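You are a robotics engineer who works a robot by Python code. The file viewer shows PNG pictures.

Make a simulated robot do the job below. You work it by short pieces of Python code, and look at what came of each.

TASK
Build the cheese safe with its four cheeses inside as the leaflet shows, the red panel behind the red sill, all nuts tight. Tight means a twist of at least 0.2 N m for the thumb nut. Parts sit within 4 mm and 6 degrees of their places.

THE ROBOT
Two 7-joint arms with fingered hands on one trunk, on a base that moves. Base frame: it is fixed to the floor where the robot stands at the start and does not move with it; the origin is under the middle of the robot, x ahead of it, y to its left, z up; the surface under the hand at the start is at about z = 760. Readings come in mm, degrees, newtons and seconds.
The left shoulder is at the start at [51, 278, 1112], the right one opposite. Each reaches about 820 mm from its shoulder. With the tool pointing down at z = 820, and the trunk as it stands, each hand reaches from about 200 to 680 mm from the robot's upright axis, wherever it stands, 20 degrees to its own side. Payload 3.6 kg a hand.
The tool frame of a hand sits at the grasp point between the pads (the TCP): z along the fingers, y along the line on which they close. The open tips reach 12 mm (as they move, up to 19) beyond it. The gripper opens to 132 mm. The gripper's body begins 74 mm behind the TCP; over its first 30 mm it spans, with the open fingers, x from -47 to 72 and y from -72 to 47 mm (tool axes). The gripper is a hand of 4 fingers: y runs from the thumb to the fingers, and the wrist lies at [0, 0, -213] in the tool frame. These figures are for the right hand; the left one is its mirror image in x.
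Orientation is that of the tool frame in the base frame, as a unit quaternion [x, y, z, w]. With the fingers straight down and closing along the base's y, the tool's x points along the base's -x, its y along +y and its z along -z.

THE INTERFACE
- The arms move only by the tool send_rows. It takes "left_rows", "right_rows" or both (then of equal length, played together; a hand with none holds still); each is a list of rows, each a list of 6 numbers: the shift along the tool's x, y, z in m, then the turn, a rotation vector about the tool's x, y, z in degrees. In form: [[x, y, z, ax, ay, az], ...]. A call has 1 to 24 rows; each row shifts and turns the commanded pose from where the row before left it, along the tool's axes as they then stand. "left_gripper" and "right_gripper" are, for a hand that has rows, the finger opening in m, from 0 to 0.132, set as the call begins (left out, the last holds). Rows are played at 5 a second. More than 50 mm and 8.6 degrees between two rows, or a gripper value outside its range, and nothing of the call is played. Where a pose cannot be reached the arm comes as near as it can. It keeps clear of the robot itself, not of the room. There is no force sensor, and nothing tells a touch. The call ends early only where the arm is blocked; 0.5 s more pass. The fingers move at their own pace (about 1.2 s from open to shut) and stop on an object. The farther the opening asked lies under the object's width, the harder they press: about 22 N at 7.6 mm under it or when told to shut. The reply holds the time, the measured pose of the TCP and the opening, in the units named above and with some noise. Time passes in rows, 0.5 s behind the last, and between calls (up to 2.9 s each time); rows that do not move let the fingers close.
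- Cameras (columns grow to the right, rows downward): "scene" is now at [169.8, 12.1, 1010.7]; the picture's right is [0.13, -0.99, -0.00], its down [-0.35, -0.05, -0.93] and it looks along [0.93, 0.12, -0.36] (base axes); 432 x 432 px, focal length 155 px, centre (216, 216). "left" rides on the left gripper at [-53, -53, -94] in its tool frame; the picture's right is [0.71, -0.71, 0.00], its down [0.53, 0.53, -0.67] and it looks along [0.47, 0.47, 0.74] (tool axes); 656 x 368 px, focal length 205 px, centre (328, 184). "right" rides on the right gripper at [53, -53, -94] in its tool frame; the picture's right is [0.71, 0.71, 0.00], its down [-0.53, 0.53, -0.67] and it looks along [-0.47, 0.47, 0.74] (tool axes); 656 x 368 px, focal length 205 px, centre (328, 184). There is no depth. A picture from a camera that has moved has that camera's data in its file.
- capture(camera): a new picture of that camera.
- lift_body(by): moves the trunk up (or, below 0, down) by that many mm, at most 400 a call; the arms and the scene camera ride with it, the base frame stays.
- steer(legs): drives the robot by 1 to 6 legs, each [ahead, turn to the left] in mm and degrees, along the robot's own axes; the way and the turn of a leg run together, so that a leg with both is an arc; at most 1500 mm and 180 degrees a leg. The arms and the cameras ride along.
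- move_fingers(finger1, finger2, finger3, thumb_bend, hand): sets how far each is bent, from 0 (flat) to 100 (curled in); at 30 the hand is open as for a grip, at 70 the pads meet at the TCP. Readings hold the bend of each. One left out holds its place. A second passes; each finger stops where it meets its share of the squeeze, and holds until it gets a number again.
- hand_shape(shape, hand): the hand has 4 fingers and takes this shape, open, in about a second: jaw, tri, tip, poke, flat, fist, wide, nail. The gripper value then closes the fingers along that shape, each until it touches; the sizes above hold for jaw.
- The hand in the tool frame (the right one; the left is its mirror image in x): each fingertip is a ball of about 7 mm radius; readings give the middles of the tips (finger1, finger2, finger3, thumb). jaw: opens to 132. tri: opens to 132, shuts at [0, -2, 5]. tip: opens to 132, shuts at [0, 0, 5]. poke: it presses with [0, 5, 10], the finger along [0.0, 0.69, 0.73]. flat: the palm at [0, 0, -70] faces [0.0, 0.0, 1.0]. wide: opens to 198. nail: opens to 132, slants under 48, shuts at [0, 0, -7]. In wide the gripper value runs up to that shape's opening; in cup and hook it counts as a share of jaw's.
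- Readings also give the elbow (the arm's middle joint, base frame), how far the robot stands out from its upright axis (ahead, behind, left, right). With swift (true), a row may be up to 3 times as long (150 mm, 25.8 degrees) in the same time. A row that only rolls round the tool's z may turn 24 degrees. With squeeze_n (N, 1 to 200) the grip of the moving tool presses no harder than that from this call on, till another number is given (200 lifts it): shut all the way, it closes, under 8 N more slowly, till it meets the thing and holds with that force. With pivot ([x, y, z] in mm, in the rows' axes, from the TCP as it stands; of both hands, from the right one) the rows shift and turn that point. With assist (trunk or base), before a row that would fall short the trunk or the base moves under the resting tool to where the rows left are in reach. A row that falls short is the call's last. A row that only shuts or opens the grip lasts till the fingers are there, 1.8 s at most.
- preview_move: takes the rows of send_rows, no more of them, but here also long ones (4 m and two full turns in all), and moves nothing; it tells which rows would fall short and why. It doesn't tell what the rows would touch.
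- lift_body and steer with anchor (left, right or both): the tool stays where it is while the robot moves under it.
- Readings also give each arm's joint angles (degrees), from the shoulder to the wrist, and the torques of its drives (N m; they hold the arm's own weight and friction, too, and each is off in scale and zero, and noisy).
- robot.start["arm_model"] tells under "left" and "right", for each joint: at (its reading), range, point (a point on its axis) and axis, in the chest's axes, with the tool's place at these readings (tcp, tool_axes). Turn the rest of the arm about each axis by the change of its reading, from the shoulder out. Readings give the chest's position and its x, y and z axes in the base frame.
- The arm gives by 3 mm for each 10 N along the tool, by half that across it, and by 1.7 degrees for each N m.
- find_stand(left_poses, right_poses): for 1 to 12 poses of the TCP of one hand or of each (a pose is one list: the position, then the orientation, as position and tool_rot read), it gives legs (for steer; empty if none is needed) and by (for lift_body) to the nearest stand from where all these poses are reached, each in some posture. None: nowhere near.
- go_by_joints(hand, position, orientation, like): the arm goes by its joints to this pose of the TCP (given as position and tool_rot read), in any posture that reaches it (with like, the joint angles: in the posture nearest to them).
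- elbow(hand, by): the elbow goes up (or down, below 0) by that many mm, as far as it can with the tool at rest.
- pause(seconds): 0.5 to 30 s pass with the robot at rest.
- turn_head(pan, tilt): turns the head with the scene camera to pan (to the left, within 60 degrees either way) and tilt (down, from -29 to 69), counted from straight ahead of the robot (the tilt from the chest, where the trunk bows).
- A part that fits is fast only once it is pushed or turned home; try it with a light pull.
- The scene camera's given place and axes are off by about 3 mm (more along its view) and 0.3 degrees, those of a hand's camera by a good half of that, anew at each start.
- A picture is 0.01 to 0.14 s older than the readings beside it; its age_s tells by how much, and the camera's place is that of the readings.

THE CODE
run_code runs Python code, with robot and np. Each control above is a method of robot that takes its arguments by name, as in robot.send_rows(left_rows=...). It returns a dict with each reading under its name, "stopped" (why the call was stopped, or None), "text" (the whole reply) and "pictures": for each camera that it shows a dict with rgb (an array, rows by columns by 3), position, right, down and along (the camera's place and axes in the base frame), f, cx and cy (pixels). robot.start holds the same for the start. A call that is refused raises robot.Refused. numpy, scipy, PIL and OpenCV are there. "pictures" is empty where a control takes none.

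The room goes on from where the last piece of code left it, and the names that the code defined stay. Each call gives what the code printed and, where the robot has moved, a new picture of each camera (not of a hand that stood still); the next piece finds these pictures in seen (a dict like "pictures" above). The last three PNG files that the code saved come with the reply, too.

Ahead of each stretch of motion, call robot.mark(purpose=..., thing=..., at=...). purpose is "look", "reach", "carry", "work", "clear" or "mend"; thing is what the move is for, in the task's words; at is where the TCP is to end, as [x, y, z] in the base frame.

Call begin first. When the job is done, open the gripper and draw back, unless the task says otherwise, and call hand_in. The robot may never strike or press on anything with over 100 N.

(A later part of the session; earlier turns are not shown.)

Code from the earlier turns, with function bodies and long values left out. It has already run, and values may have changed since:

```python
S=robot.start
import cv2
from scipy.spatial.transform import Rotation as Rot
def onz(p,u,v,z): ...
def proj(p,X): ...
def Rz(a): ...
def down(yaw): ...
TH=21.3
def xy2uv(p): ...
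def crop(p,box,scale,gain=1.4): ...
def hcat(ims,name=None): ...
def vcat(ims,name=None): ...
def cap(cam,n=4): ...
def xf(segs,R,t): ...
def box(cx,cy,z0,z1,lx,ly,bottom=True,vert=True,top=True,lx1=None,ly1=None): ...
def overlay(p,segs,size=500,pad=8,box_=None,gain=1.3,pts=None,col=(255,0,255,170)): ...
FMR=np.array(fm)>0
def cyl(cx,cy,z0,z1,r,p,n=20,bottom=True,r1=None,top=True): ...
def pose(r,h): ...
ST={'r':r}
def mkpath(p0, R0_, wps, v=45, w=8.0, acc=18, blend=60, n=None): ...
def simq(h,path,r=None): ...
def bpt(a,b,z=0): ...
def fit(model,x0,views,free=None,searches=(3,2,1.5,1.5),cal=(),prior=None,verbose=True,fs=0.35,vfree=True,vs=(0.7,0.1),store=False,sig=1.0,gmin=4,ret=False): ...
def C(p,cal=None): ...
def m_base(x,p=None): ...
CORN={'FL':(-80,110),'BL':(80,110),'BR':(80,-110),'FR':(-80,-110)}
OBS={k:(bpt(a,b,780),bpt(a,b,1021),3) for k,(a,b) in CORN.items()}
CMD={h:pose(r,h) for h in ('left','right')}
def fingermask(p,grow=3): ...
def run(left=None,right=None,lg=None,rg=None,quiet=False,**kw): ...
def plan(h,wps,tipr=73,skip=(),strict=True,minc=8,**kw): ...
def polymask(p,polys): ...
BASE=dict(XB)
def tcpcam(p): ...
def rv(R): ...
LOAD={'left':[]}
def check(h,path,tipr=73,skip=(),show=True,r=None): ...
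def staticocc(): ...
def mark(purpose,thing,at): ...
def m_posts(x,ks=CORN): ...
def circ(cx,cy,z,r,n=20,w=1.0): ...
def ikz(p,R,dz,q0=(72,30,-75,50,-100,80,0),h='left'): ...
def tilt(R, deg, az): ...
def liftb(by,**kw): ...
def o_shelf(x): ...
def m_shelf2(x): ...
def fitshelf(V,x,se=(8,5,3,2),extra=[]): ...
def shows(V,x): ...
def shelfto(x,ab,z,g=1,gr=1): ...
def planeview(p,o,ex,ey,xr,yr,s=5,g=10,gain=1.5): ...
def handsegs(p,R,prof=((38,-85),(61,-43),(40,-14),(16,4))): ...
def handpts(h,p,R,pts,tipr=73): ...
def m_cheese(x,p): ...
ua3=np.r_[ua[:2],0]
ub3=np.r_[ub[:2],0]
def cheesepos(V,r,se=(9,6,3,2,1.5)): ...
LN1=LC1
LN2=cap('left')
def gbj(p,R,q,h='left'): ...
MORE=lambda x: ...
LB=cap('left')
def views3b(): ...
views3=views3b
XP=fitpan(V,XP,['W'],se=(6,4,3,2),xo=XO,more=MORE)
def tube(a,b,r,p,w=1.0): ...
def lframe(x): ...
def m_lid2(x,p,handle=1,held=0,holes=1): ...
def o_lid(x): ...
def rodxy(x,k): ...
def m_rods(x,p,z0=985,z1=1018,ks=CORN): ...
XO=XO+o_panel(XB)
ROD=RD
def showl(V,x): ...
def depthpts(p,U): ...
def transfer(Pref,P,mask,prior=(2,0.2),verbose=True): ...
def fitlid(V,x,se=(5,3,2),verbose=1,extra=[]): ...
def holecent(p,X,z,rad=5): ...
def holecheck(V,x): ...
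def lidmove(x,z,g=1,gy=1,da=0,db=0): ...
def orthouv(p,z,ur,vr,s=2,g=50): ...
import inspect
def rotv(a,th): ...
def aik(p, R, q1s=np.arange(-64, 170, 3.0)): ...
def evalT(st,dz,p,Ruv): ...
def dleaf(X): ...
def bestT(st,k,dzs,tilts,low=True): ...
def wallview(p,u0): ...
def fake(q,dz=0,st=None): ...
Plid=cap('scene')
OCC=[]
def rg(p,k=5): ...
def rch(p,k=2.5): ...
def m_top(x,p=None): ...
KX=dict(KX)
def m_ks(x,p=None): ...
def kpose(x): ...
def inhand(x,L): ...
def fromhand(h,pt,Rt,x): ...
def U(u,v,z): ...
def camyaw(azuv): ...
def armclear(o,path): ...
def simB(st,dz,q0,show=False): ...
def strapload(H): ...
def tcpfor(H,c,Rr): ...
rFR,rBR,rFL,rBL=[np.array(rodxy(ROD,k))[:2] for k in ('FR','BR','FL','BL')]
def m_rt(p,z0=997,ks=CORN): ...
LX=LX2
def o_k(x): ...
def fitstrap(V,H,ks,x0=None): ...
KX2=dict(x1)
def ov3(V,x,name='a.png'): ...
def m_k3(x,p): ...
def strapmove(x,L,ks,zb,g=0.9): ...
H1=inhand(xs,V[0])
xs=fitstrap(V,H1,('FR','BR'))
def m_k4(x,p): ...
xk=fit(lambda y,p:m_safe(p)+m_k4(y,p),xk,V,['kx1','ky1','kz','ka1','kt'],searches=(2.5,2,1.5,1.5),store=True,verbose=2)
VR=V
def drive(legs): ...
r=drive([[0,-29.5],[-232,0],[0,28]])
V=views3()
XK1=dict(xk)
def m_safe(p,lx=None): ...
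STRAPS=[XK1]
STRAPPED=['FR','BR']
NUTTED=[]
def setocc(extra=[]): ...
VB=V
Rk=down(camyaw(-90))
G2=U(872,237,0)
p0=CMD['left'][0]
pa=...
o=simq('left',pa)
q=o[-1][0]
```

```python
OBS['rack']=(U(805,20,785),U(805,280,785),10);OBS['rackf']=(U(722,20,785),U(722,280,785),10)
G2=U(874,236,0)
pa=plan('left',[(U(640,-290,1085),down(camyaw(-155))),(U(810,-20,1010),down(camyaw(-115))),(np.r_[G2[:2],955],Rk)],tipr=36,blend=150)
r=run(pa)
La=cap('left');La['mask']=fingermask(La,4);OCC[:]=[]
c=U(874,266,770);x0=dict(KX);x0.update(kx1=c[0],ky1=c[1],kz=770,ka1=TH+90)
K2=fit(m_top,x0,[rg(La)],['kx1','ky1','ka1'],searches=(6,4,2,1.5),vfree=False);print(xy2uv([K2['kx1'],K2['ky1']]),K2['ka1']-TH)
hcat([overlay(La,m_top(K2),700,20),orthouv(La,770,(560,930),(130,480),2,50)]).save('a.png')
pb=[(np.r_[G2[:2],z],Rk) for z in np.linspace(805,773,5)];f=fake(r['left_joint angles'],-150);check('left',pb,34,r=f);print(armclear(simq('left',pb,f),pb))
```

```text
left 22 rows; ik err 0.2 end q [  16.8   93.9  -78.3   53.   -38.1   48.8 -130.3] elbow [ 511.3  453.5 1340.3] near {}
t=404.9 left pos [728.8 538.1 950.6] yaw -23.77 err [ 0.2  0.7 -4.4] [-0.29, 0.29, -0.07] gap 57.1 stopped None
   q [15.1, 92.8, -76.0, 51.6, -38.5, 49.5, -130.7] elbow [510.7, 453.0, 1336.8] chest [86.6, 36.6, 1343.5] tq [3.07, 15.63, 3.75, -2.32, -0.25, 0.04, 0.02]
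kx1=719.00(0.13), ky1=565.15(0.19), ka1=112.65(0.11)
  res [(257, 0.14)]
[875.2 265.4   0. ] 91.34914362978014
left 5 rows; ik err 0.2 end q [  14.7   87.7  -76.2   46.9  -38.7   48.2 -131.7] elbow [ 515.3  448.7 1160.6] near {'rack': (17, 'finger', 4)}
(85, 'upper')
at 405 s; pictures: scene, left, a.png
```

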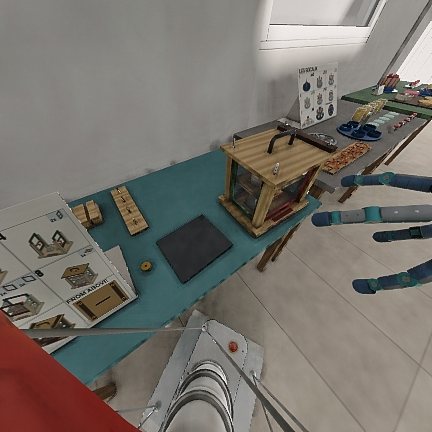

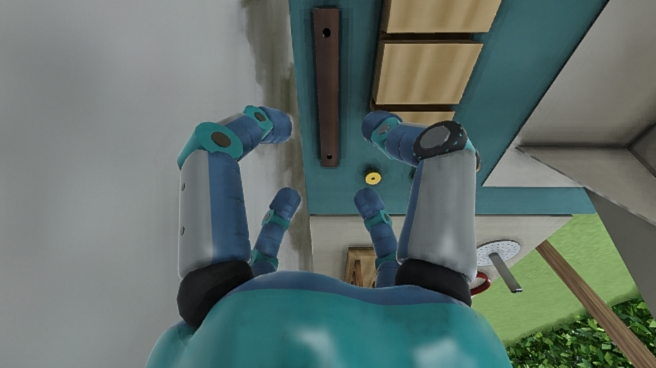

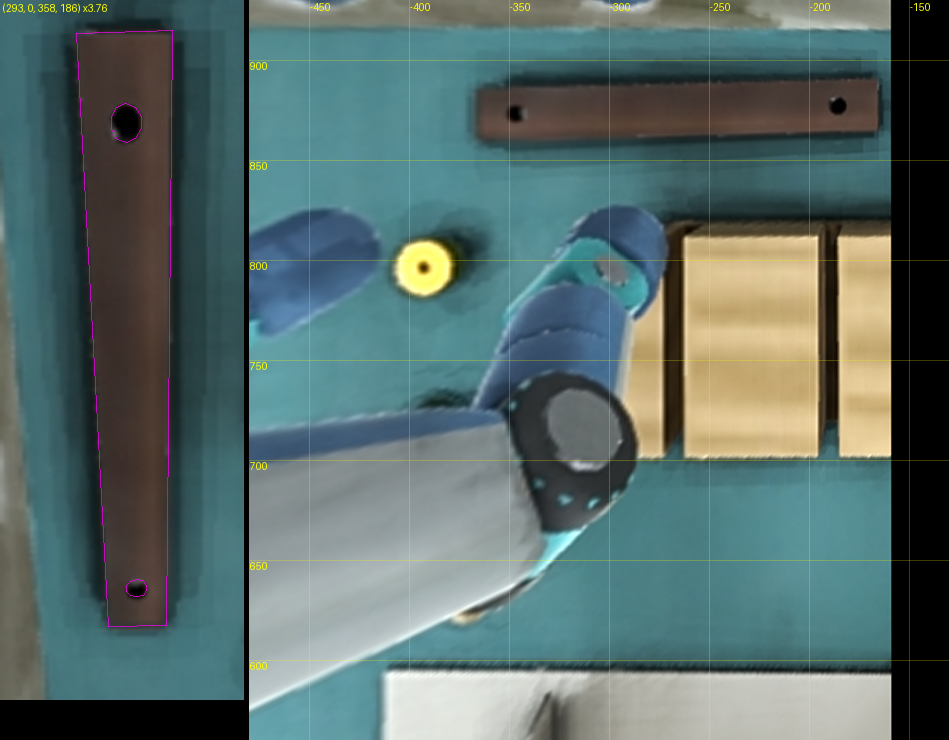

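```python
r=liftb(-150)
Lb=cap('left');Lb['mask']=fingermask(Lb,4)
K2=fit(m_top,K2,[rg(Lb)],['kx1','ky1','ka1','kz'],searches=(5,3,2,1.5),vfree=False);pt,Rt=tcpcam(Lb);print(pt,rv(Rt@Rk.T),Rz(-K2['ka1'])@(pt-[K2['kx1'],K2['ky1'],K2['kz']]))
overlay(Lb,m_top(K2),900,box_=(128,0,528,300)).save('a.png')
```

```text
None [] chest [88.2, 34.3, 1192.3] [0.0127, -0.0106, 0.9999] 407.3
left [728.2 537.  801.8] moved [  -0.6   -1.1 -148.8] rot err [-0.2  0.  -0.1] [2.5, 91.8, -55.0, 52.4, -48.9, 52.1, -126.5]
right [ 285.7 -255.6  891.8] moved [  -0.2   -1.2 -149.3] rot err [-0.3  0.1  0.1] [46.5, 55.0, -66.5, 131.8, 52.2, -54.8, -29.0]
kx1=718.49(0.08), ky1=563.97(0.07), ka1=112.62(0.07), kz=771.11(0.31)
  res [(379, 0.2)]
[730.7 536.3 801. ] [-0.2  0.2 -0. ] [-30.3  -0.6  29.9]
at 407 s; pictures: scene, right, left, a.png
```

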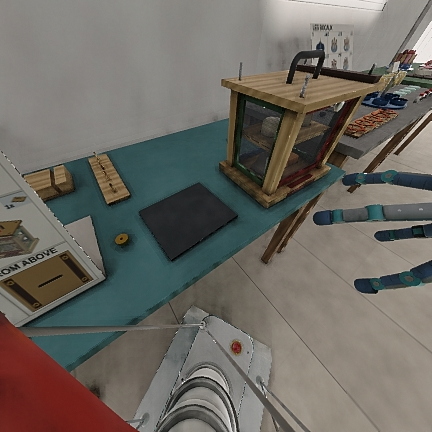

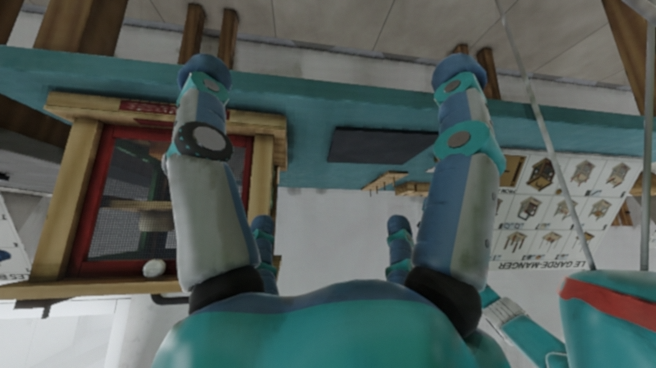

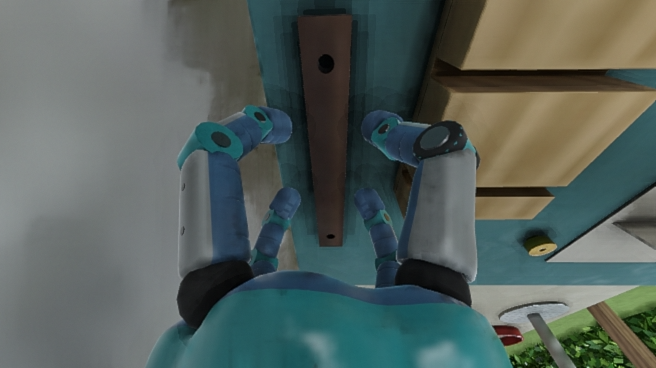

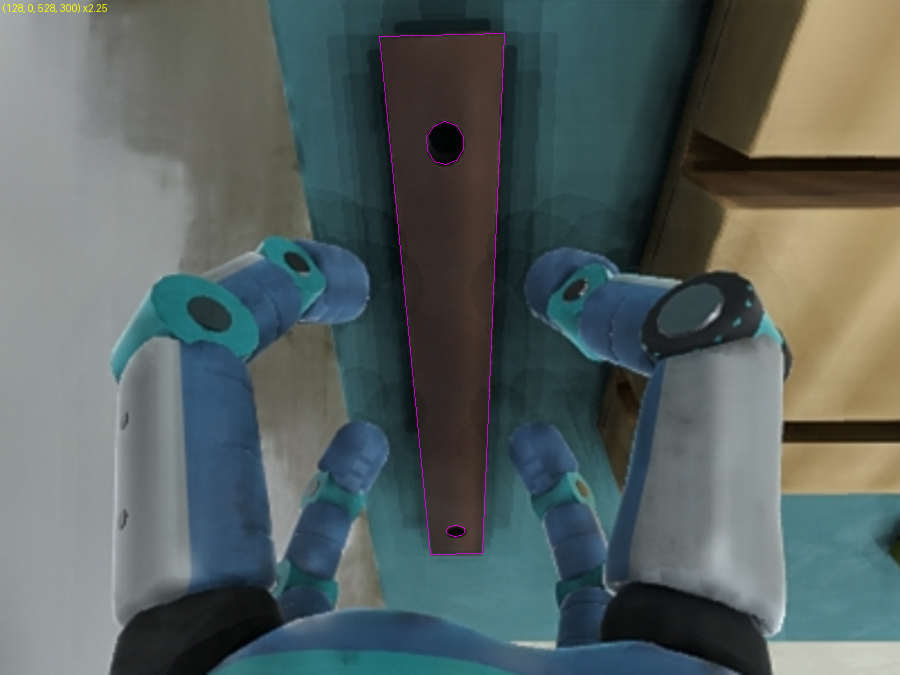

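```python
Rk=down(K2['ka1']-135);d=Rz(K2['ka1'])@[-0.5,0.6,-26.6];tg=CMD['left'][0]+d
r=run(mkpath(*CMD['left'],[(tg+[0,0,12],Rk,10),(tg,Rk,5)]))
Lc=cap('left');Lc['mask']=fingermask(Lc,4)
K2=fit(m_top,K2,[rg(Lc)],['kx1','ky1','ka1','kz'],searches=(5,3,2,1.5),vfree=False);pt,Rt=tcpcam(Lc);rel=Rz(-K2['ka1'])@(pt-[K2['kx1'],K2['ky1'],K2['kz']]);print(pt,rv(Rt@Rk.T),rel,r['left_fingertips'])
if 1.5<rel[2]<3.8 and abs(rel[1])<2.5:
    r=run([CMD['left']],lg=34,quiet=True);print(r['left_finger_gap'],r['left_fingertips'])
    mark('carry','strap',np.r_[bpt(-31,110,0)[:2],1007])
    r=run(mkpath(*CMD['left'],[(CMD['left'][0]+[0,0,24],Rk,8)]));print(r['left_fingertips'])
    Le=cap('left');Le['mask']=fingermask(Le,4)
    x1=fit(m_ks,fromhand(H1,*tcpcam(Le),KX2),[rg(Le)],['kx1','ky1','ka1','kz','rb','ra'],searches=(4,3,2,1.5),vfree=False,prior={'ra':2,'rb':2});H2=inhand(x1,Le);print(H2[0],rv(H2[1]@H1[1].T))
    overlay(Le,m_ks(x1),900,box_=(128,0,528,300)).save('a.png')
```

```text
t=408.6 left pos [728.1 534.9 775.8] yaw -22.15 err [ 0.3 -1.4  0.6] [-0.18, 0.27, 0.24] gap 57.1 stopped None
   q [4.1, 87.2, -55.7, 48.1, -50.6, 51.8, -125.8] elbow [503.8, 457.0, 1156.4] chest [88.5, 34.2, 1192.2] tq [2.27, 15.61, 3.82, -1.68, -0.23, -0.02, 0.06]
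kx1=718.49(0.07), ky1=563.30(0.06), ka1=112.64(0.06), kz=770.40(0.24)
  res [(391, 0.25)]
[730.1 534.2 773.1] [-0.2  0.2  0.1] [-31.3   0.5   2.7] [[-35.8, 0.4, 4.8], [0.7, 35.3, 5.0], [35.8, 0.1, 4.6], [-0.7, -34.6, 5.7]]
41.4 [[-23.4, 0.3, 4.1], [-0.4, 24.2, 4.3], [23.4, 0.3, 2.7], [0.2, -24.5, 3.0]]
t=411.2 left pos [727.8 535.4 801.6] yaw -22.15 err [-0.  -0.9  2.4] [-0.2, 0.16, 0.24] gap 41.4 stopped None
   q [2.2, 92.0, -54.9, 53.1, -48.9, 51.7, -124.6] elbow [503.1, 465.0, 1179.8] chest [88.3, 34.3, 1192.2] tq [2.84, 15.24, 4.31, -2.42, -0.18, 0.14, -0.03]
[[-23.4, 0.3, 4.1], [-0.4, 24.2, 4.3], [23.4, 0.3, 2.7], [0.7, -23.6, 2.9]]
kx1=718.44(0.12), ky1=564.20(0.07), ka1=111.53(0.09), kz=795.55(0.23), rb=0.12(0.14), ra=1.18(1.60)
  res [(285, 0.23)]
[21.5 22.7  3.6] [0.4 0.6 0.9]
at 411 s; pictures: scene, left, a.png
```

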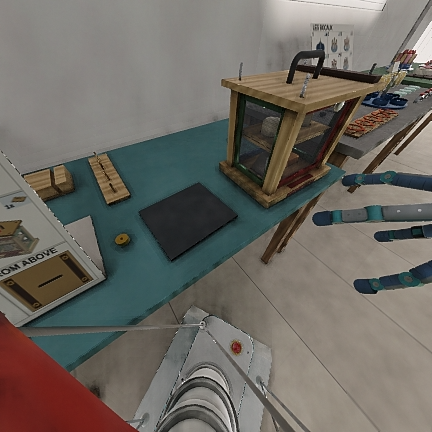

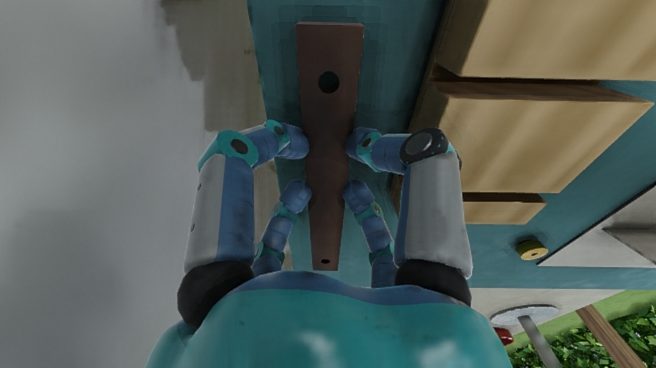

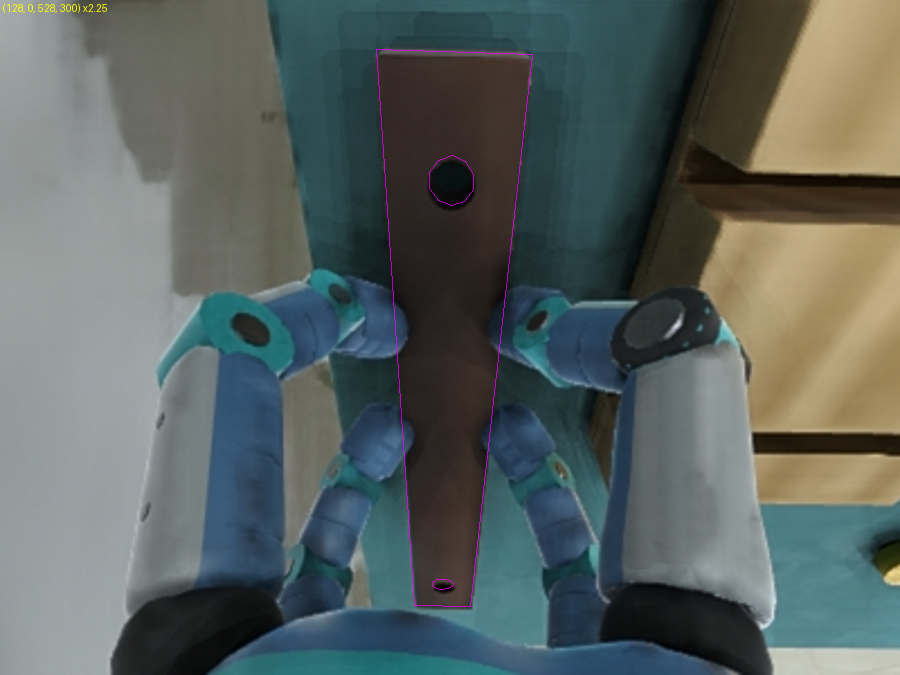

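```python
x1=fit(m_k3,x1,[Le],['kx1','ky1','ka1','kz','rb','ra'],searches=(1.5,1.5),vfree=False,prior={'ra':1,'rb':1});H2=inhand(x1,Le);print(H2[0])
LOAD['left']=strapload(H2)
OBS['wall']=(U(1478,-600,900),U(1478,600,900),500)
cL=(rFL+rBL)/2;aL=np.degrees(np.arctan2(*(rBL-rFL)[::-1]))
x_=dict(x1);x_['ra']*=0.3;H2=inhand(x_,Le)
pt,Rt=tcpfor(H2,np.r_[cL,1021.5+10+10],Rz(aL));print(pt,rv(Rt@down(-116.2).T))
p0=CMD['left'][0]
pa=plan('left',[(p0+U(-12,-25,70),None,20,40),(U(790,-20,985),down(camyaw(-115))),(U(600,-290,1062),down(camyaw(-160))),(np.r_[pt[:2],1062],Rt,30,25),(pt,Rt,10)],tipr=24,minc=1,blend=150,v=40)
o=simq('left',pa);print(armclear(o,pa));print(np.round([a[0] for a in o[::3]]))
```

```text
kx1=718.21(0.10), ky1=563.97(0.08), ka1=111.69(0.08), kz=795.86(0.57), rb=-0.75(0.37), ra=1.17(0.98)
  res [(320, 0.37)]
[21.6 22.4  3.3]
[ 534.6 -237.  1045.2] [-0.3  0.8  1. ]
left 30 rows; ik err 0.1 end q [  82.    25.5  -53.    72.1 -101.   105.2 -105.9] elbow [ 553.5   44.2 1186.3] near {'rack': (34, 'finger', 0), 'FL': (3, 'load', 29), 'BL': (3, 'load', 29), 'handle': (30, 'finger', 29), 'lid0': (39, 'load', 29), 'lid1': (34, 'load', 29), 'lid3': (34, 'load', 29)}
(100, 'upper')
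[[   2.   93.  -55.   55.  -49.   51. -124.]
 [   1.  103.  -54.   67.  -47.   50. -118.]
 [   6.  111.  -50.   83.  -57.   53. -109.]
 [  15.  108.  -39.   93.  -71.   66.  -98.]
 [  31.   96.  -33.   99.  -84.   85.  -93.]
 [  48.   79.  -35.  101.  -91.   99.  -92.]
 [  63.   63.  -41.   96.  -94.  107.  -95.]
 [  72.   50.  -46.   90.  -97.  109.  -98.]
 [  78.   38.  -49.   82.  -98.  109. -101.]
 [  83.   26.  -52.   72. -100.  107. -106.]]
at 411 s; pictures: scene
```

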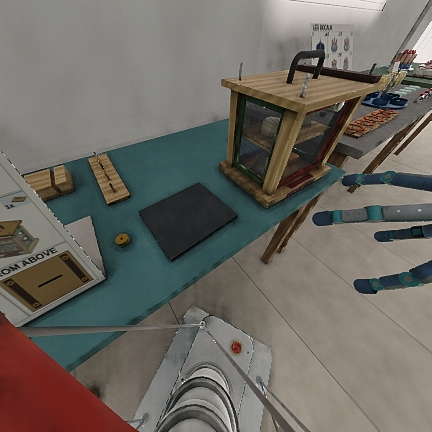

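```python
r=liftb(50)
p0=CMD['left'][0]
pa=plan('left',[(U(790,-20,985),down(camyaw(-115))),(U(600,-290,1062),down(camyaw(-160))),(np.r_[pt[:2],1062],Rt,30,25),(pt,Rt,10)],tipr=24,minc=1,blend=150,v=45)
o=simq('left',pa);print(armclear(o,pa));print(np.round([a[0] for a in o[::4]]))
assert len(pa)<=26
pa=mkpath(*CMD['left'],[(U(790,-20,985),down(camyaw(-115))),(U(600,-290,1062),down(camyaw(-160))),(np.r_[pt[:2],1062],Rt,32,25),(pt,Rt,12)],blend=150,v=48,acc=22);print(len(pa))
r=run(pa)
def views3():
    L=cap('left');P=cap('scene');R=cap('right');L['mask']=fingermask(L,4);R['mask']=FMR
    pt,Rt=tcpcam(L);U_=proj(C(P),np.array([pt+Rt@[a,b,z] for a,b in ((1,0),(0,1),(-1,0),(0,-1)) for a,b,z in ((a*30,b*30,13),(a*56,b*56,-36),(a*55,b*55,-200))]))
    hull=cv2.convexHull(U_.astype(np.float32))[:,0]
    P['mask']=polymask(P,[[tuple(h) for h in hull],[(305,165),(432,165),(432,300),(305,300)]]);return [L,P,R]
V=views3()
xs=fitstrap(V[:2],H2,('FL','BL'));ov3(V[:2],xs);crop(V[0],(307,62,347,102),14,2.5).save('b.png')
```

```text
None [] chest [85.5, 36.3, 1240.6] [0.0065, -0.0053, 1.0] 412.4
left [729.3 535.1 848.6] moved [ 1.5 -0.3 47. ] rot err [-0.2  0.3  0.2] [-3.5, 89.8, -43.7, 52.3, -56.2, 54.5, -122.2]
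right [ 285.6 -255.7  941. ] moved [-0.3 -1.3 49.8] rot err [-0.3  0.1  0.1] [46.6, 54.9, -66.6, 131.5, 52.8, -54.7, -29.1]
left 26 rows; ik err 0.1 end q [  77.7   24.5  -55.9   71.6 -103.7  100.5 -107. ] elbow [ 549.4   49.5 1210.7] near {'FL': (3, 'load', 25), 'BL': (3, 'load', 25), 'handle': (30, 'finger', 25), 'lid0': (39, 'load', 25), 'lid1': (34, 'load', 25), 'lid3': (34, 'load', 25)}
(132, 'upper')
[[  -3.   90.  -44.   54.  -57.   54. -121.]
 [   5.  102.  -43.   82.  -70.   56. -104.]
 [  26.   94.  -37.   97.  -86.   76.  -93.]
 [  49.   73.  -41.   99.  -95.   96.  -93.]
 [  65.   53.  -48.   91.  -99.  103.  -99.]
 [  73.   37.  -52.   82. -101.  104. -102.]
 [  78.   25.  -56.   72. -103.  101. -107.]]
24
t=417.7 left pos [ 533.4 -236.6 1046.9] yaw -115.42 err [-1.2  0.4  1.7] [-0.49, 0.08, -0.22] gap 41.4 stopped None
   q [80.5, 27.2, -61.2, 73.7, -98.4, 96.8, -105.3] elbow [558.3, 55.2, 1227.8] chest [85.6, 36.0, 1241.1] tq [15.29, 4.29, 6.82, 1.95, -0.2, -0.03, 0.08]
kx1=562.49(0.31), ky1=-225.70(0.14), kz=1042.51(0.22), ka1=18.73(0.08), rb=1.41(0.11), ra=-0.70(0.88)
  res [(892, 0.2), (977, 0.25)]
   view 0 left [0.58, 0.26, -1.25, 0.14, 0.04, -0.06]
   view 1 scene [0.1, 0.06, 0.0, -0.01, 0.0, 0.01]
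   FL hole-rod [-1.25, 1.67, 14.98]   BL hole-rod [-1.3, 1.51, 11.05] inhand [21.89, 22.79, 2.73]
at 418 s; pictures: scene, right, left, a.png, b.png
```

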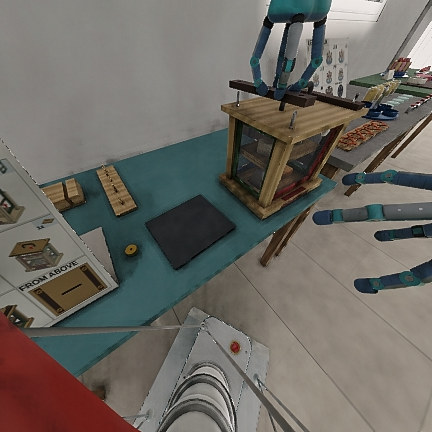

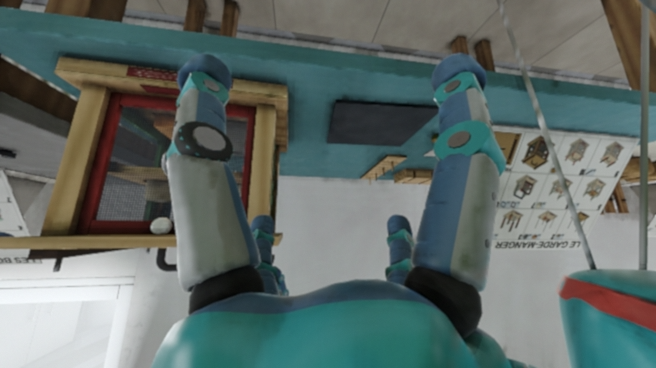

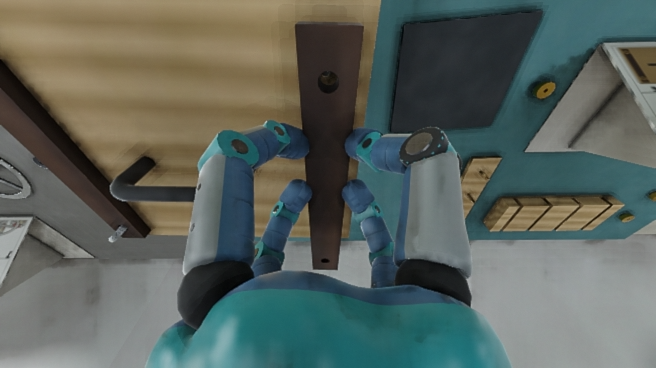

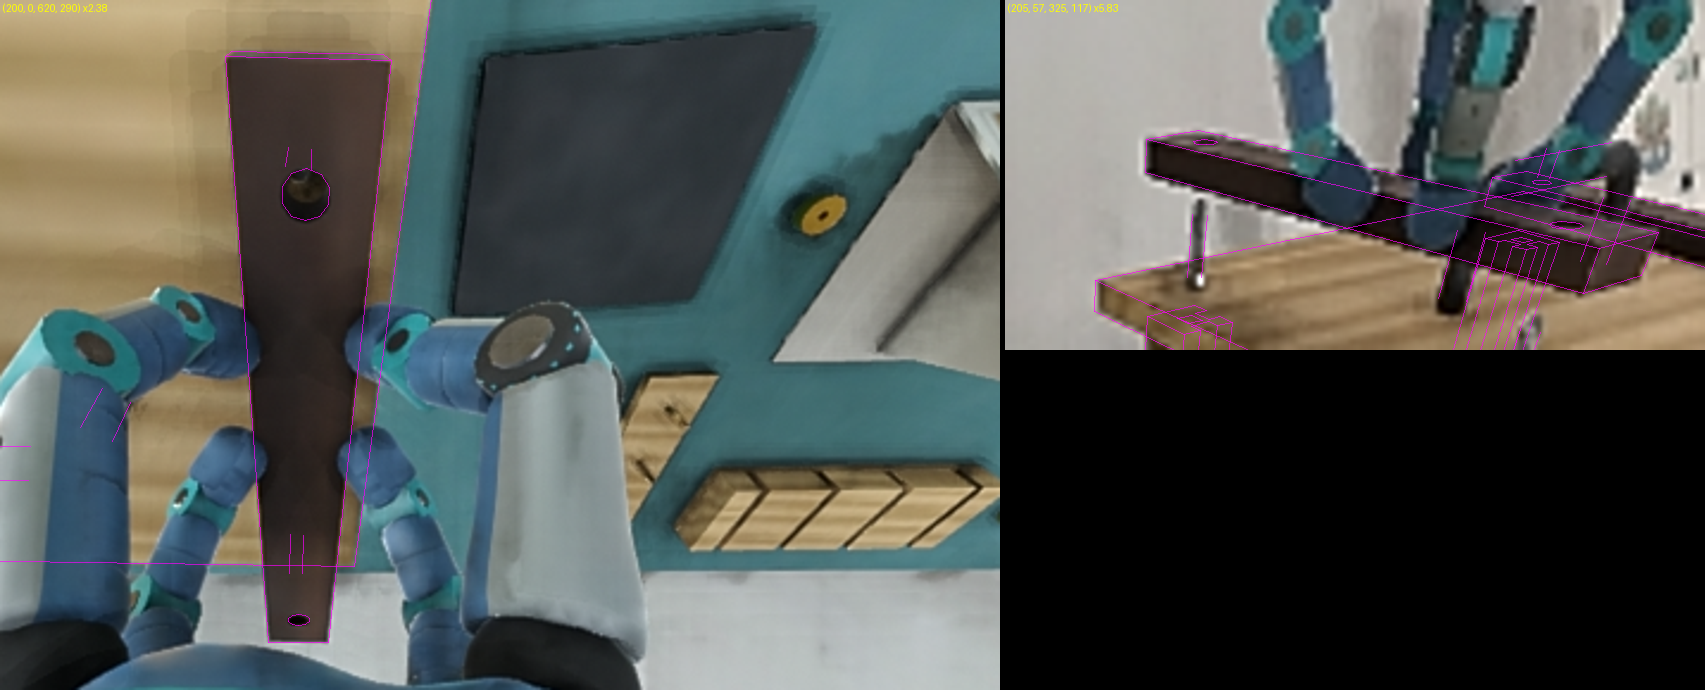

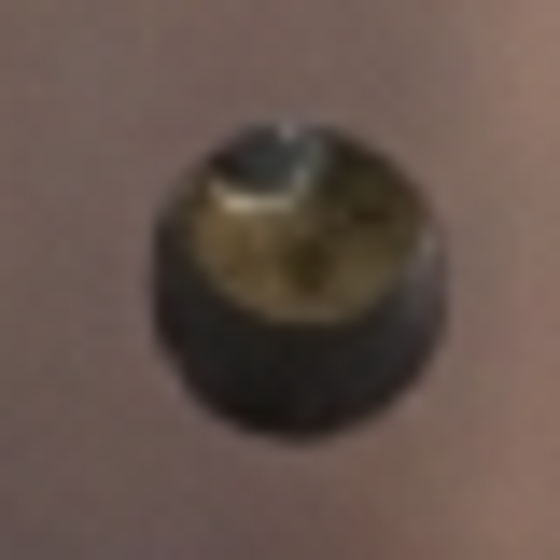

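```python
H2=inhand(xs,V[0])
p_,R_=strapmove(xs,V[0],('FL','BL'),1026.5,0.8)
r=run(mkpath(*CMD['left'],[(p_,R_,4)]))
V=views3()
xs=fitstrap(V[:2],H2,('FL','BL'));ov3(V[:2],xs)
def thru(V,k):
    c=np.r_[rodxy(ROD,k)[:2],1021.5];return overlay(V[0],circ(c[0],c[1],1021.5,2.1,12),560,box_=(307,62,347,102),gain=2.5)
thru(V,'FL').save('b.png')
```

```text
move [ 0.8 -1.4 -6.6] [ 0.7 -1.3  0.1]
t=418.4 left pos [ 534.7 -236.7 1040.1] yaw -115.32 err [-1.1  1.3  1.5] [-0.1, 0.31, -0.18] gap 41.4 stopped None
   q [80.6, 26.4, -62.1, 72.7, -99.1, 96.9, -105.4] elbow [554.9, 50.4, 1223.4] chest [85.6, 36.0, 1241.1] tq [16.34, 3.71, 6.79, 1.61, -0.24, 0.04, 0.01]
kx1=563.86(0.29), ky1=-225.78(0.13), kz=1037.41(0.20), ka1=18.75(0.08), rb=0.33(0.11), ra=-0.31(0.84)
  res [(841, 0.2), (1002, 0.23)]
   view 0 left [2.04, -1.3, -1.41, 0.19, -0.01, -0.1]
   view 1 scene [0.02, 0.02, 0.01, -0.0, -0.0, 0.0]
   FL hole-rod [0.15, 1.18, 8.38]   BL hole-rod [0.14, 1.08, 7.45] inhand [21.9, 22.82, 2.82]
at 418 s; pictures: scene, left, a.png, b.png
```

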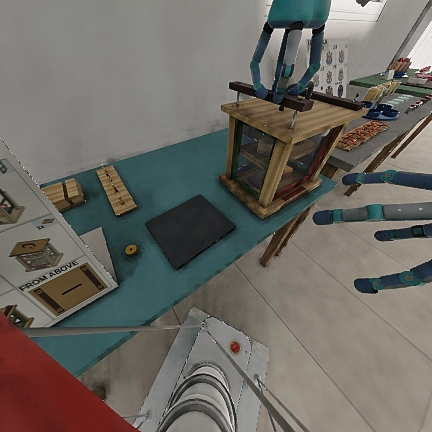

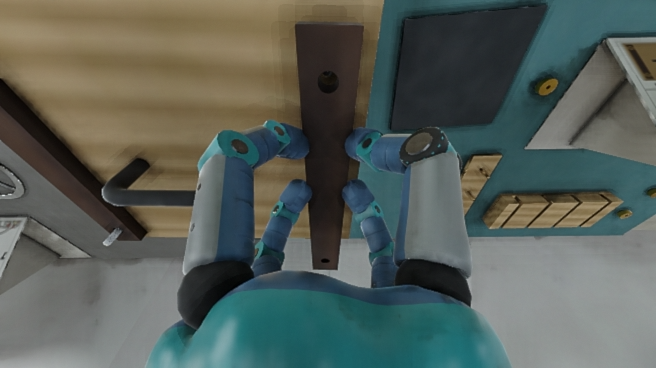

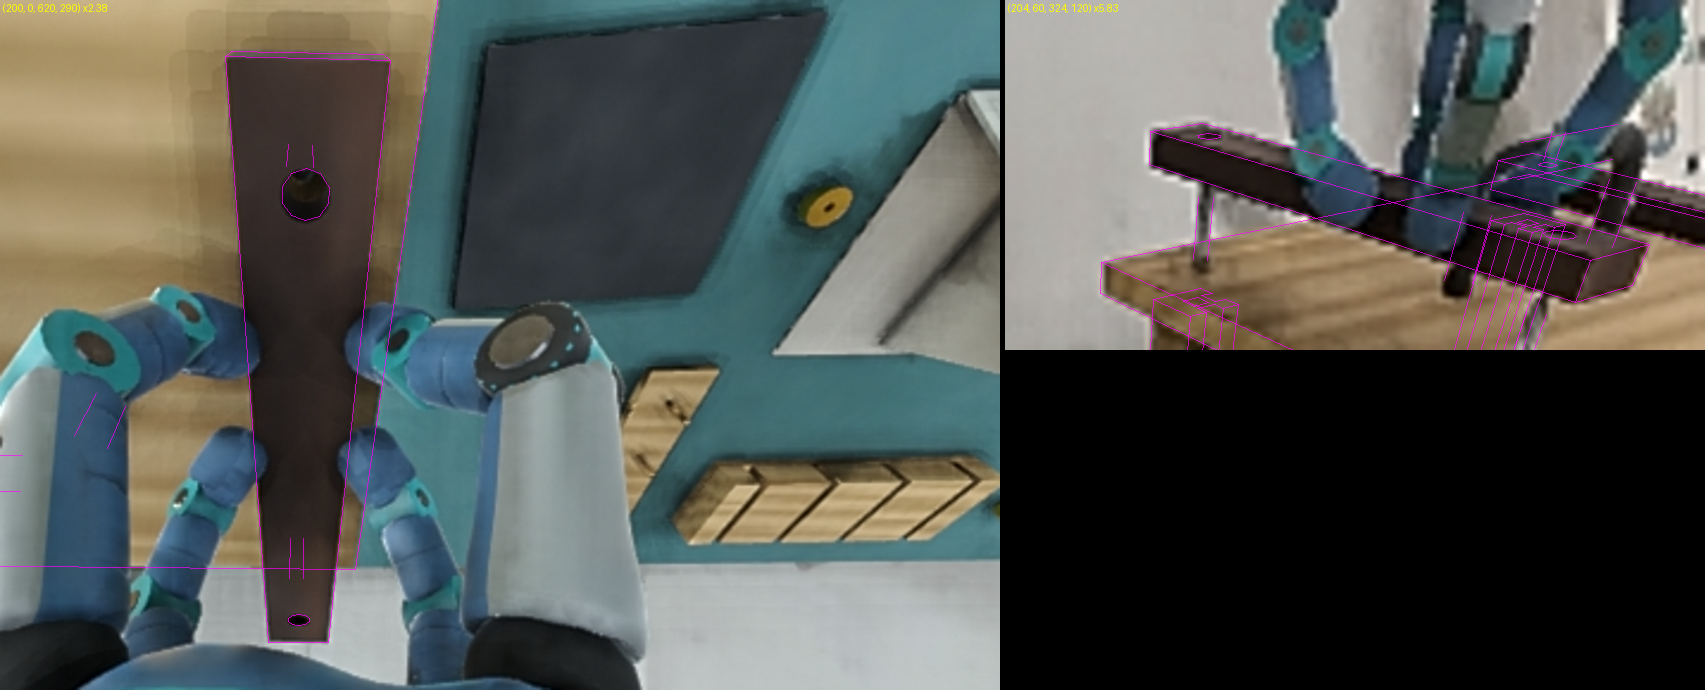

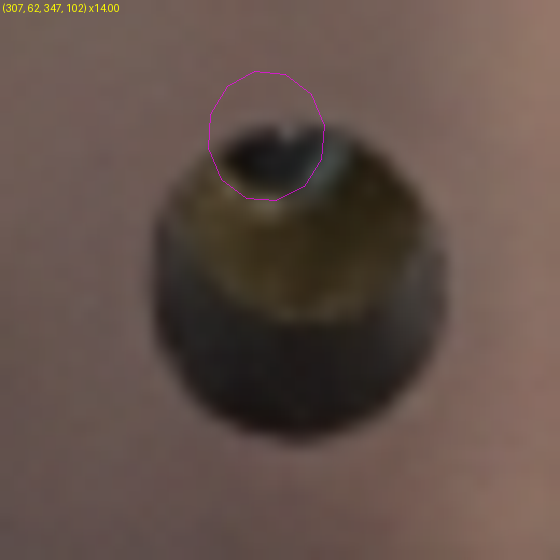

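```python
p_=CMD['left'][0]-0.7*ub3-0.1*ua3;R_=Rot.from_rotvec(np.radians(-0.2)*ub3).as_matrix()@CMD['left'][1]
r=run([(p_+[0,0,-1],R_),(p_+[0,0,-3],R_),(p_+[0,0,-5],R_),(p_+[0,0,-7],R_),(p_+[0,0,-8.5],R_)])
V=views3()
xs=fitstrap(V[:2],H2,('FL','BL'));ov3(V[:2],xs);thru(V,'FL').save('b.png')
```

```text
t=419.9 left pos [ 536.6 -238.  1032. ] yaw -115.32 err [0.6 0.7 1.9] [-0.26, 0.43, -0.18] gap 40.7 stopped None
   q [80.2, 26.0, -62.6, 71.8, -99.6, 96.0, -106.1] elbow [553.8, 50.2, 1223.3] chest [85.5, 36.1, 1241.1] tq [15.95, 3.78, 6.72, 1.46, -0.34, 0.08, 0.03]
kx1=565.87(0.30), ky1=-227.74(0.14), kz=1029.41(0.23), ka1=18.77(0.08), rb=-0.12(0.14), ra=-0.33(0.93)
  res [(773, 0.24), (984, 0.23)]
   view 0 left [0.87, -0.98, -1.17, 0.01, 0.01, -0.05]
   view 1 scene [0.06, 0.04, 0.01, -0.01, -0.0, 0.01]
   FL hole-rod [1.48, -1.36, -0.26]   BL hole-rod [1.48, -1.4, 0.08] inhand [21.97, 22.75, 2.7]
at 420 s; pictures: scene, left, a.png, b.png
```

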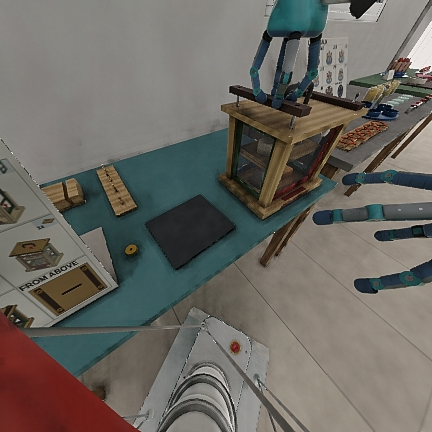

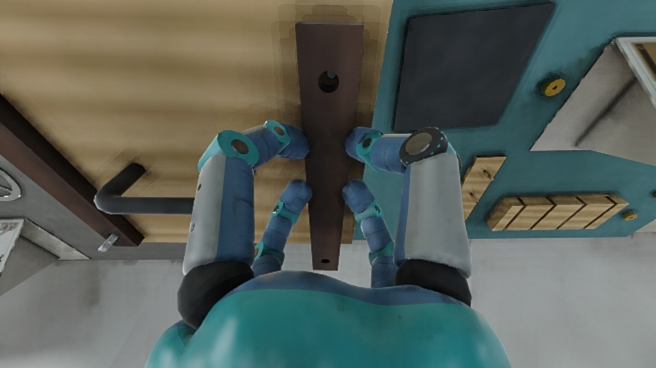

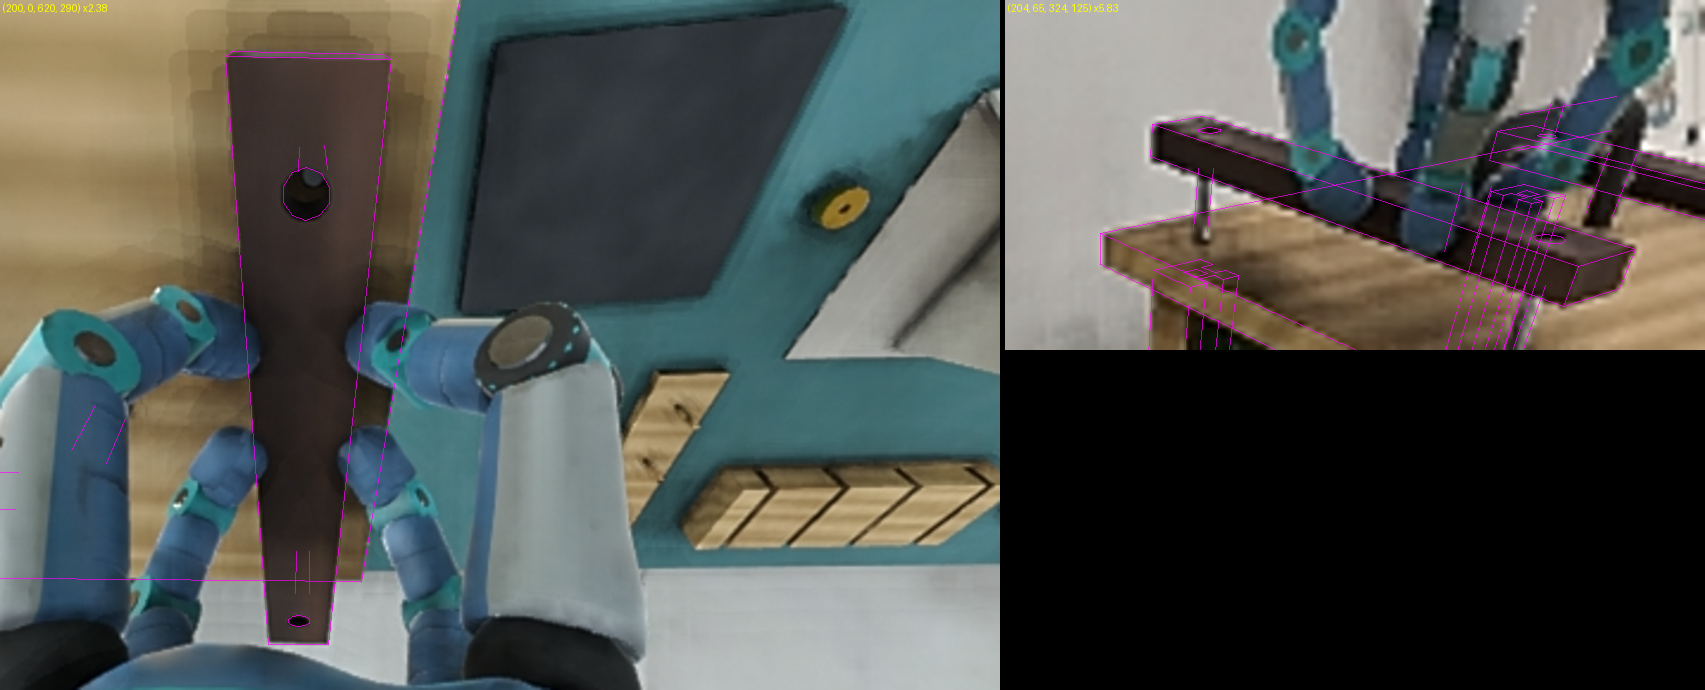

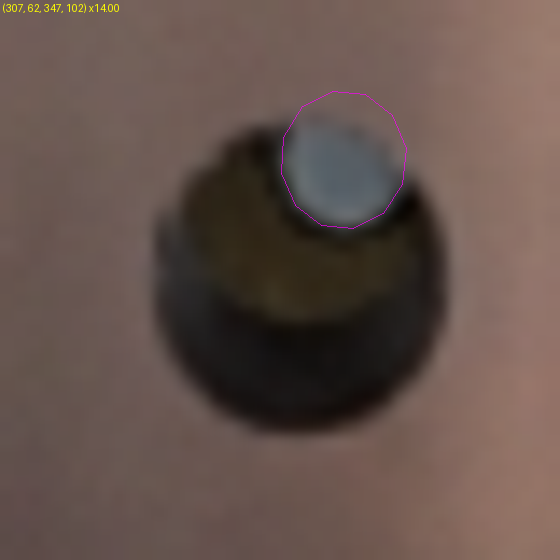

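```python
p_=CMD['left'][0]+0.8*ub3-0.8*ua3;R_=CMD['left'][1]
r=run([(p_+[0,0,-1],R_),(p_+[0,0,-3],R_)]+[(p_+[0,0,-z],R_) for z in (6,10,14,18,21,23.5)])
V=views3()
xs=fitstrap(V[:2],H2,('FL','BL'));ov3(V[:2],xs)
```

```text
t=421.8 left pos [ 534.3 -238.3 1008.6] yaw -115.48 err [-0.6 -0.1  2. ] [-0.2, 0.34, -0.34] gap 40.7 stopped None
   q [78.2, 25.5, -64.0, 71.9, -101.0, 93.8, -105.9] elbow [549.2, 51.3, 1210.7] chest [85.6, 36.1, 1241.1] tq [15.27, 3.24, 6.52, 1.55, -0.23, -0.01, 0.05]
kx1=564.53(0.21), ky1=-226.93(0.11), kz=1006.06(0.24), ka1=18.64(0.07), rb=0.05(0.15), ra=0.36(0.95)
  res [(797, 0.23), (963, 0.22)]
   view 0 left [1.26, 0.09, -0.21, 0.07, -0.03, 0.05]
   view 1 scene [0.02, 0.03, 0.02, -0.0, -0.0, 0.0]
   FL hole-rod [0.44, 0.1, -23.37]   BL hole-rod [0.44, -0.29, -23.51] inhand [21.97, 22.72, 2.64]
at 422 s; pictures: scene, left, a.png
```

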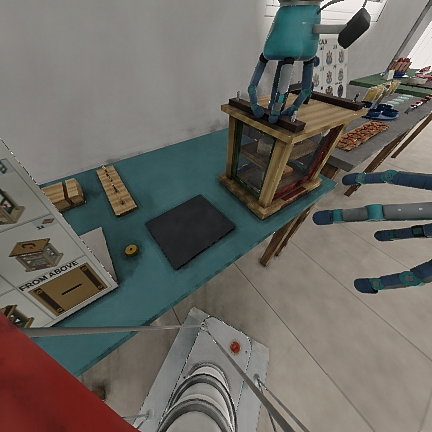

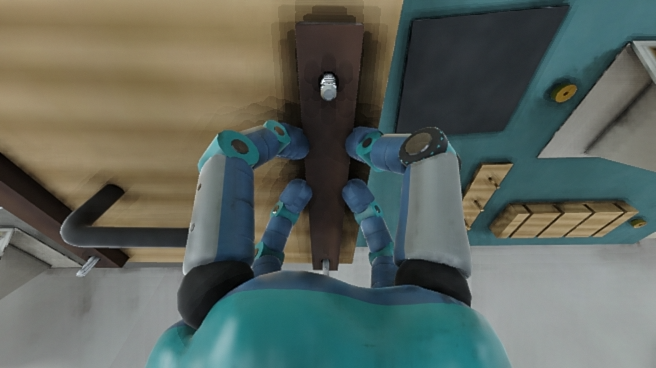

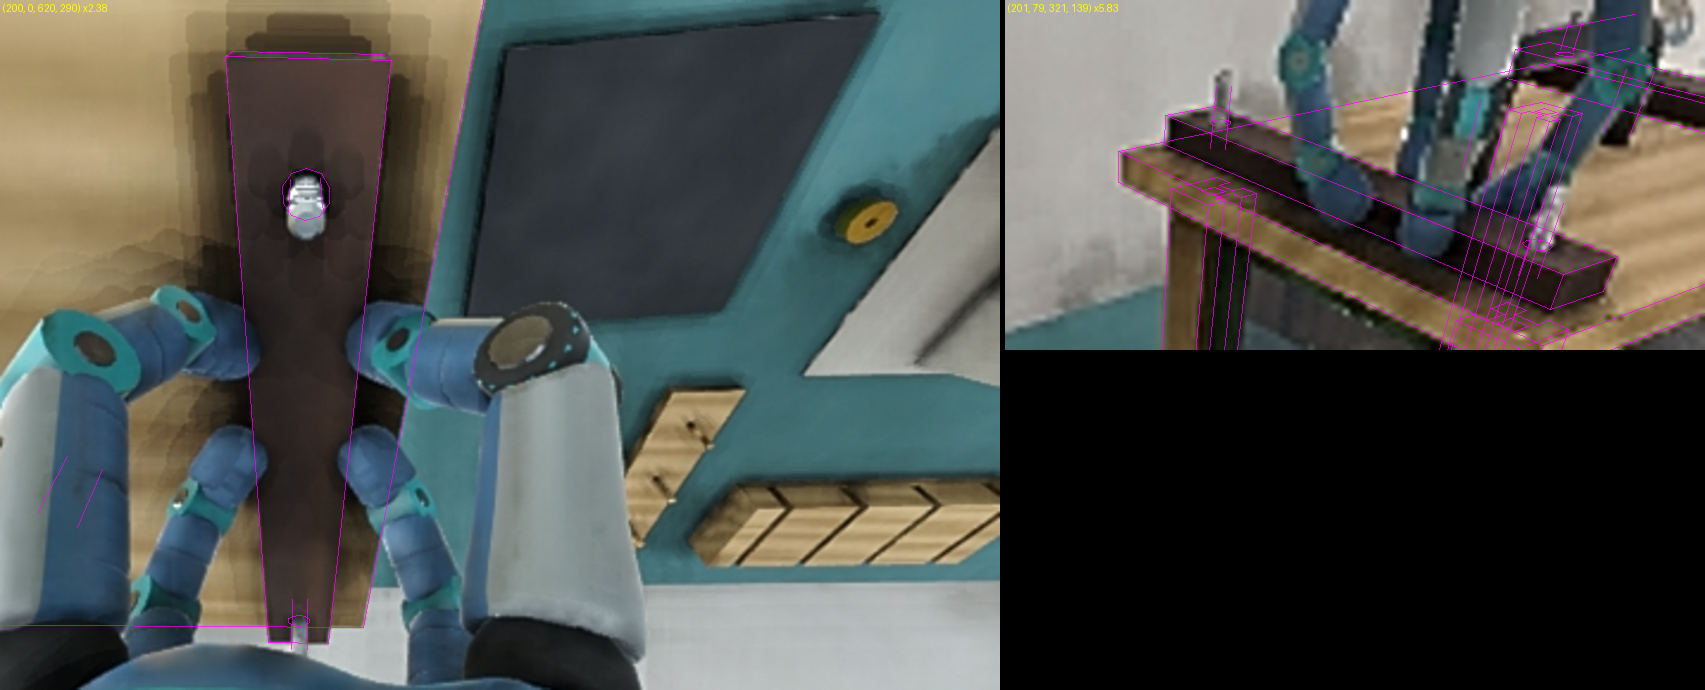

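```python
def m_nut(x,p,bottom=True):
    Rr=Rot.from_rotvec(np.radians([x['ntx'],x['nty'],0])).as_matrix();c=np.array([x['nx'],x['ny'],x['nz']]);q=dict(position=Rr.T@(C(p)['position']-c))
    return xf(cyl(0,0,-x['nh'],0,x['nr'],q,n=24,bottom=bottom)+circ(0,0,0,x['ni'],10),Rr,c)
OCC[:]=[]
NX=dict(nx=442.5,ny=120,nz=773,nh=12,nr=14,ni=3,ntx=0,nty=0)
def cp_(p):return {k:v for k,v in p.items() if k not in ('mask','_dX')}
Vn=[cp_(LN1),cp_(LN2),cp_(V[0]),cp_(VB[0])]
for p in Vn:p.pop('d',None);p['vs']=(1.2,.15)
NX=fit(m_nut,NX,Vn,['nx','ny','nz','nh','nr','ni'],searches=(3,2,1.5,1.5),verbose=2,store=True)
hcat([overlay(p,m_nut(NX,p),450,8,gain=1.8) for p in Vn]).save('a.png')
# far nuts from stored pictures
def yel(p,c,rad=14):
    pc=C(p);u=proj(pc,c);a=np.asarray(p['rgb'],np.float32);x,y=int(u[0]),int(u[1]);w=a[y-rad:y+rad+1,x-rad:x+rad+1];s=(w[...,0]+w[...,1])/2-w[...,2];m=(s>0.6*s.max())&(w[...,0]>0.6*w[...,0].max())
    m=binary_fill_holes(m);yy,xx=np.nonzero(m);return onz(pc,(xx.mean()+x-rad+.5,yy.mean()+y-rad+.5),c[2])
from scipy.ndimage import binary_fill_holes
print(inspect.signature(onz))
```

```text
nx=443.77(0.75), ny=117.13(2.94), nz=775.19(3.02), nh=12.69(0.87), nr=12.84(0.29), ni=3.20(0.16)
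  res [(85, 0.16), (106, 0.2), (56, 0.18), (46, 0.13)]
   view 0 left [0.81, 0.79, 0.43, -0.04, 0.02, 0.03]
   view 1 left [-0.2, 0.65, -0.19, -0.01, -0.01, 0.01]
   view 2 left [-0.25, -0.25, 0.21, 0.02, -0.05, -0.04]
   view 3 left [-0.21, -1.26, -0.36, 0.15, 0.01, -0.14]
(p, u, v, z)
at 422 s; pictures: a.png
```

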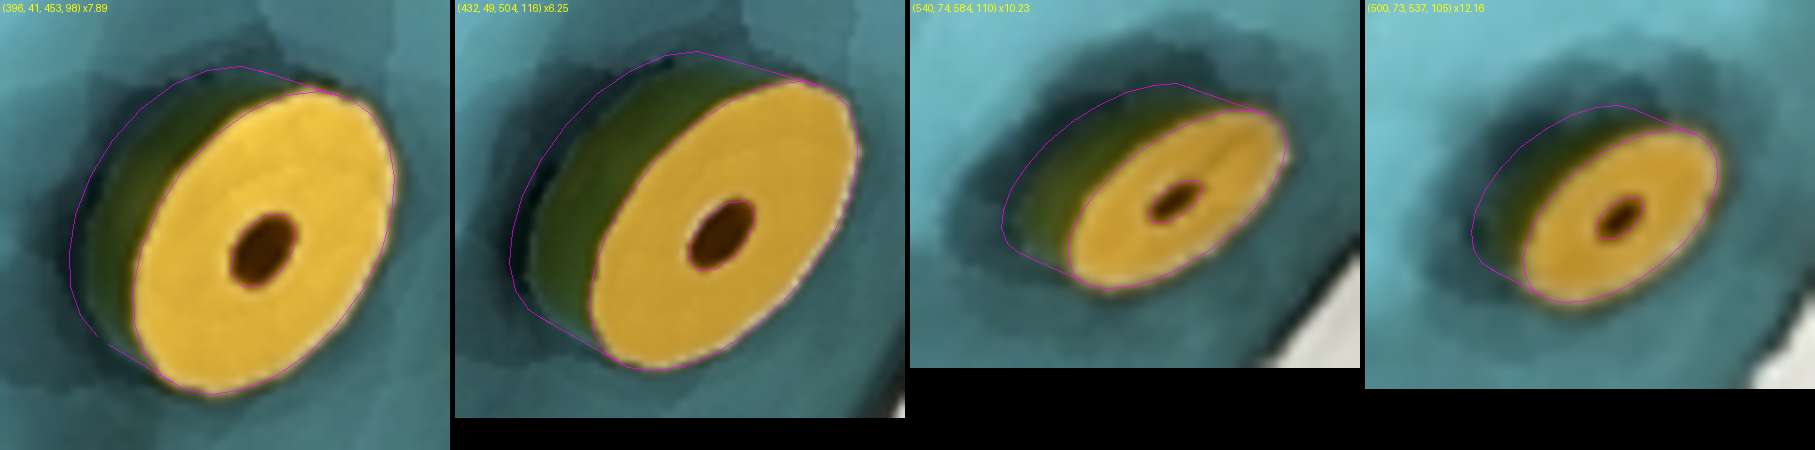

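```python
Vn=[cp_(LN1),cp_(LN2),cp_(V[0]),cp_(V[1]),cp_(VB[1]),cp_(VR[1]),cp_(VB[2]),cp_(Plid)]
for p in Vn:p.pop('d',None);p['vs']=(1.2,.15) if p['cam']!='scene' else (.2,.02)
NX.update(nh=9.5)
NX=fit(lambda x,p:m_nut(x,p,False),NX,Vn,['nx','ny','nz','nr','ni'],searches=(2,1.5,1.5),verbose=1,store=True)
ims=[overlay(p,m_nut(NX,p),400,8,gain=1.8) for p in Vn]
c4=U(796,393,NX['nz']);N4=dict(NX);N4.update(nx=c4[0],ny=c4[1])
V4=[cp_(La),cp_(Lb),cp_(Lc),cp_(Le),cp_(VB[0]),cp_(LB)]
for p in V4:p.pop('d',None);p['vs']=(1.2,.15)
N4=fit(lambda x,p:m_nut(x,p,False),N4,V4,['nx','ny','nz','nr'],searches=(4,2,1.5,1.5),verbose=1,store=True)
im2=[overlay(p,m_nut(N4,p),400,8,gain=1.8) for p in V4]
vcat([hcat(ims[:4]),hcat(ims[4:]),hcat(im2[:4])]).save('a.png')
u=proj(C(Lc),c4).astype(int);u2=proj(C(V[2]),np.array([443,118,770.])).astype(int);hcat([crop(Lc,(u[0]-35,u[1]-30,u[0]+35,u[1]+25),12,2.2),crop(V[2],(u2[0]-20,u2[1]-15,u2[0]+20,u2[1]+15),16,2)]).save('b.png')
```

```text
nx=442.39(0.49), ny=118.45(0.74), nz=773.49(1.00), nr=12.96(0.12), ni=3.23(0.14)
  res [(66, 0.13), (86, 0.13), (45, 0.16), (32, 0.1), (26, 0.06), (34, 0.08), (21, 0.28), (33, 0.1)]
nx=600.90(1.63), ny=651.60(2.10), nz=775.11(1.67), nr=13.09(0.37)
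  res [(38, 0.16), (20, 0.58), (17, 0.87), (14, 0.84), (19, 0.72), (24, 0.1)]
at 422 s; pictures: a.png, b.png
```

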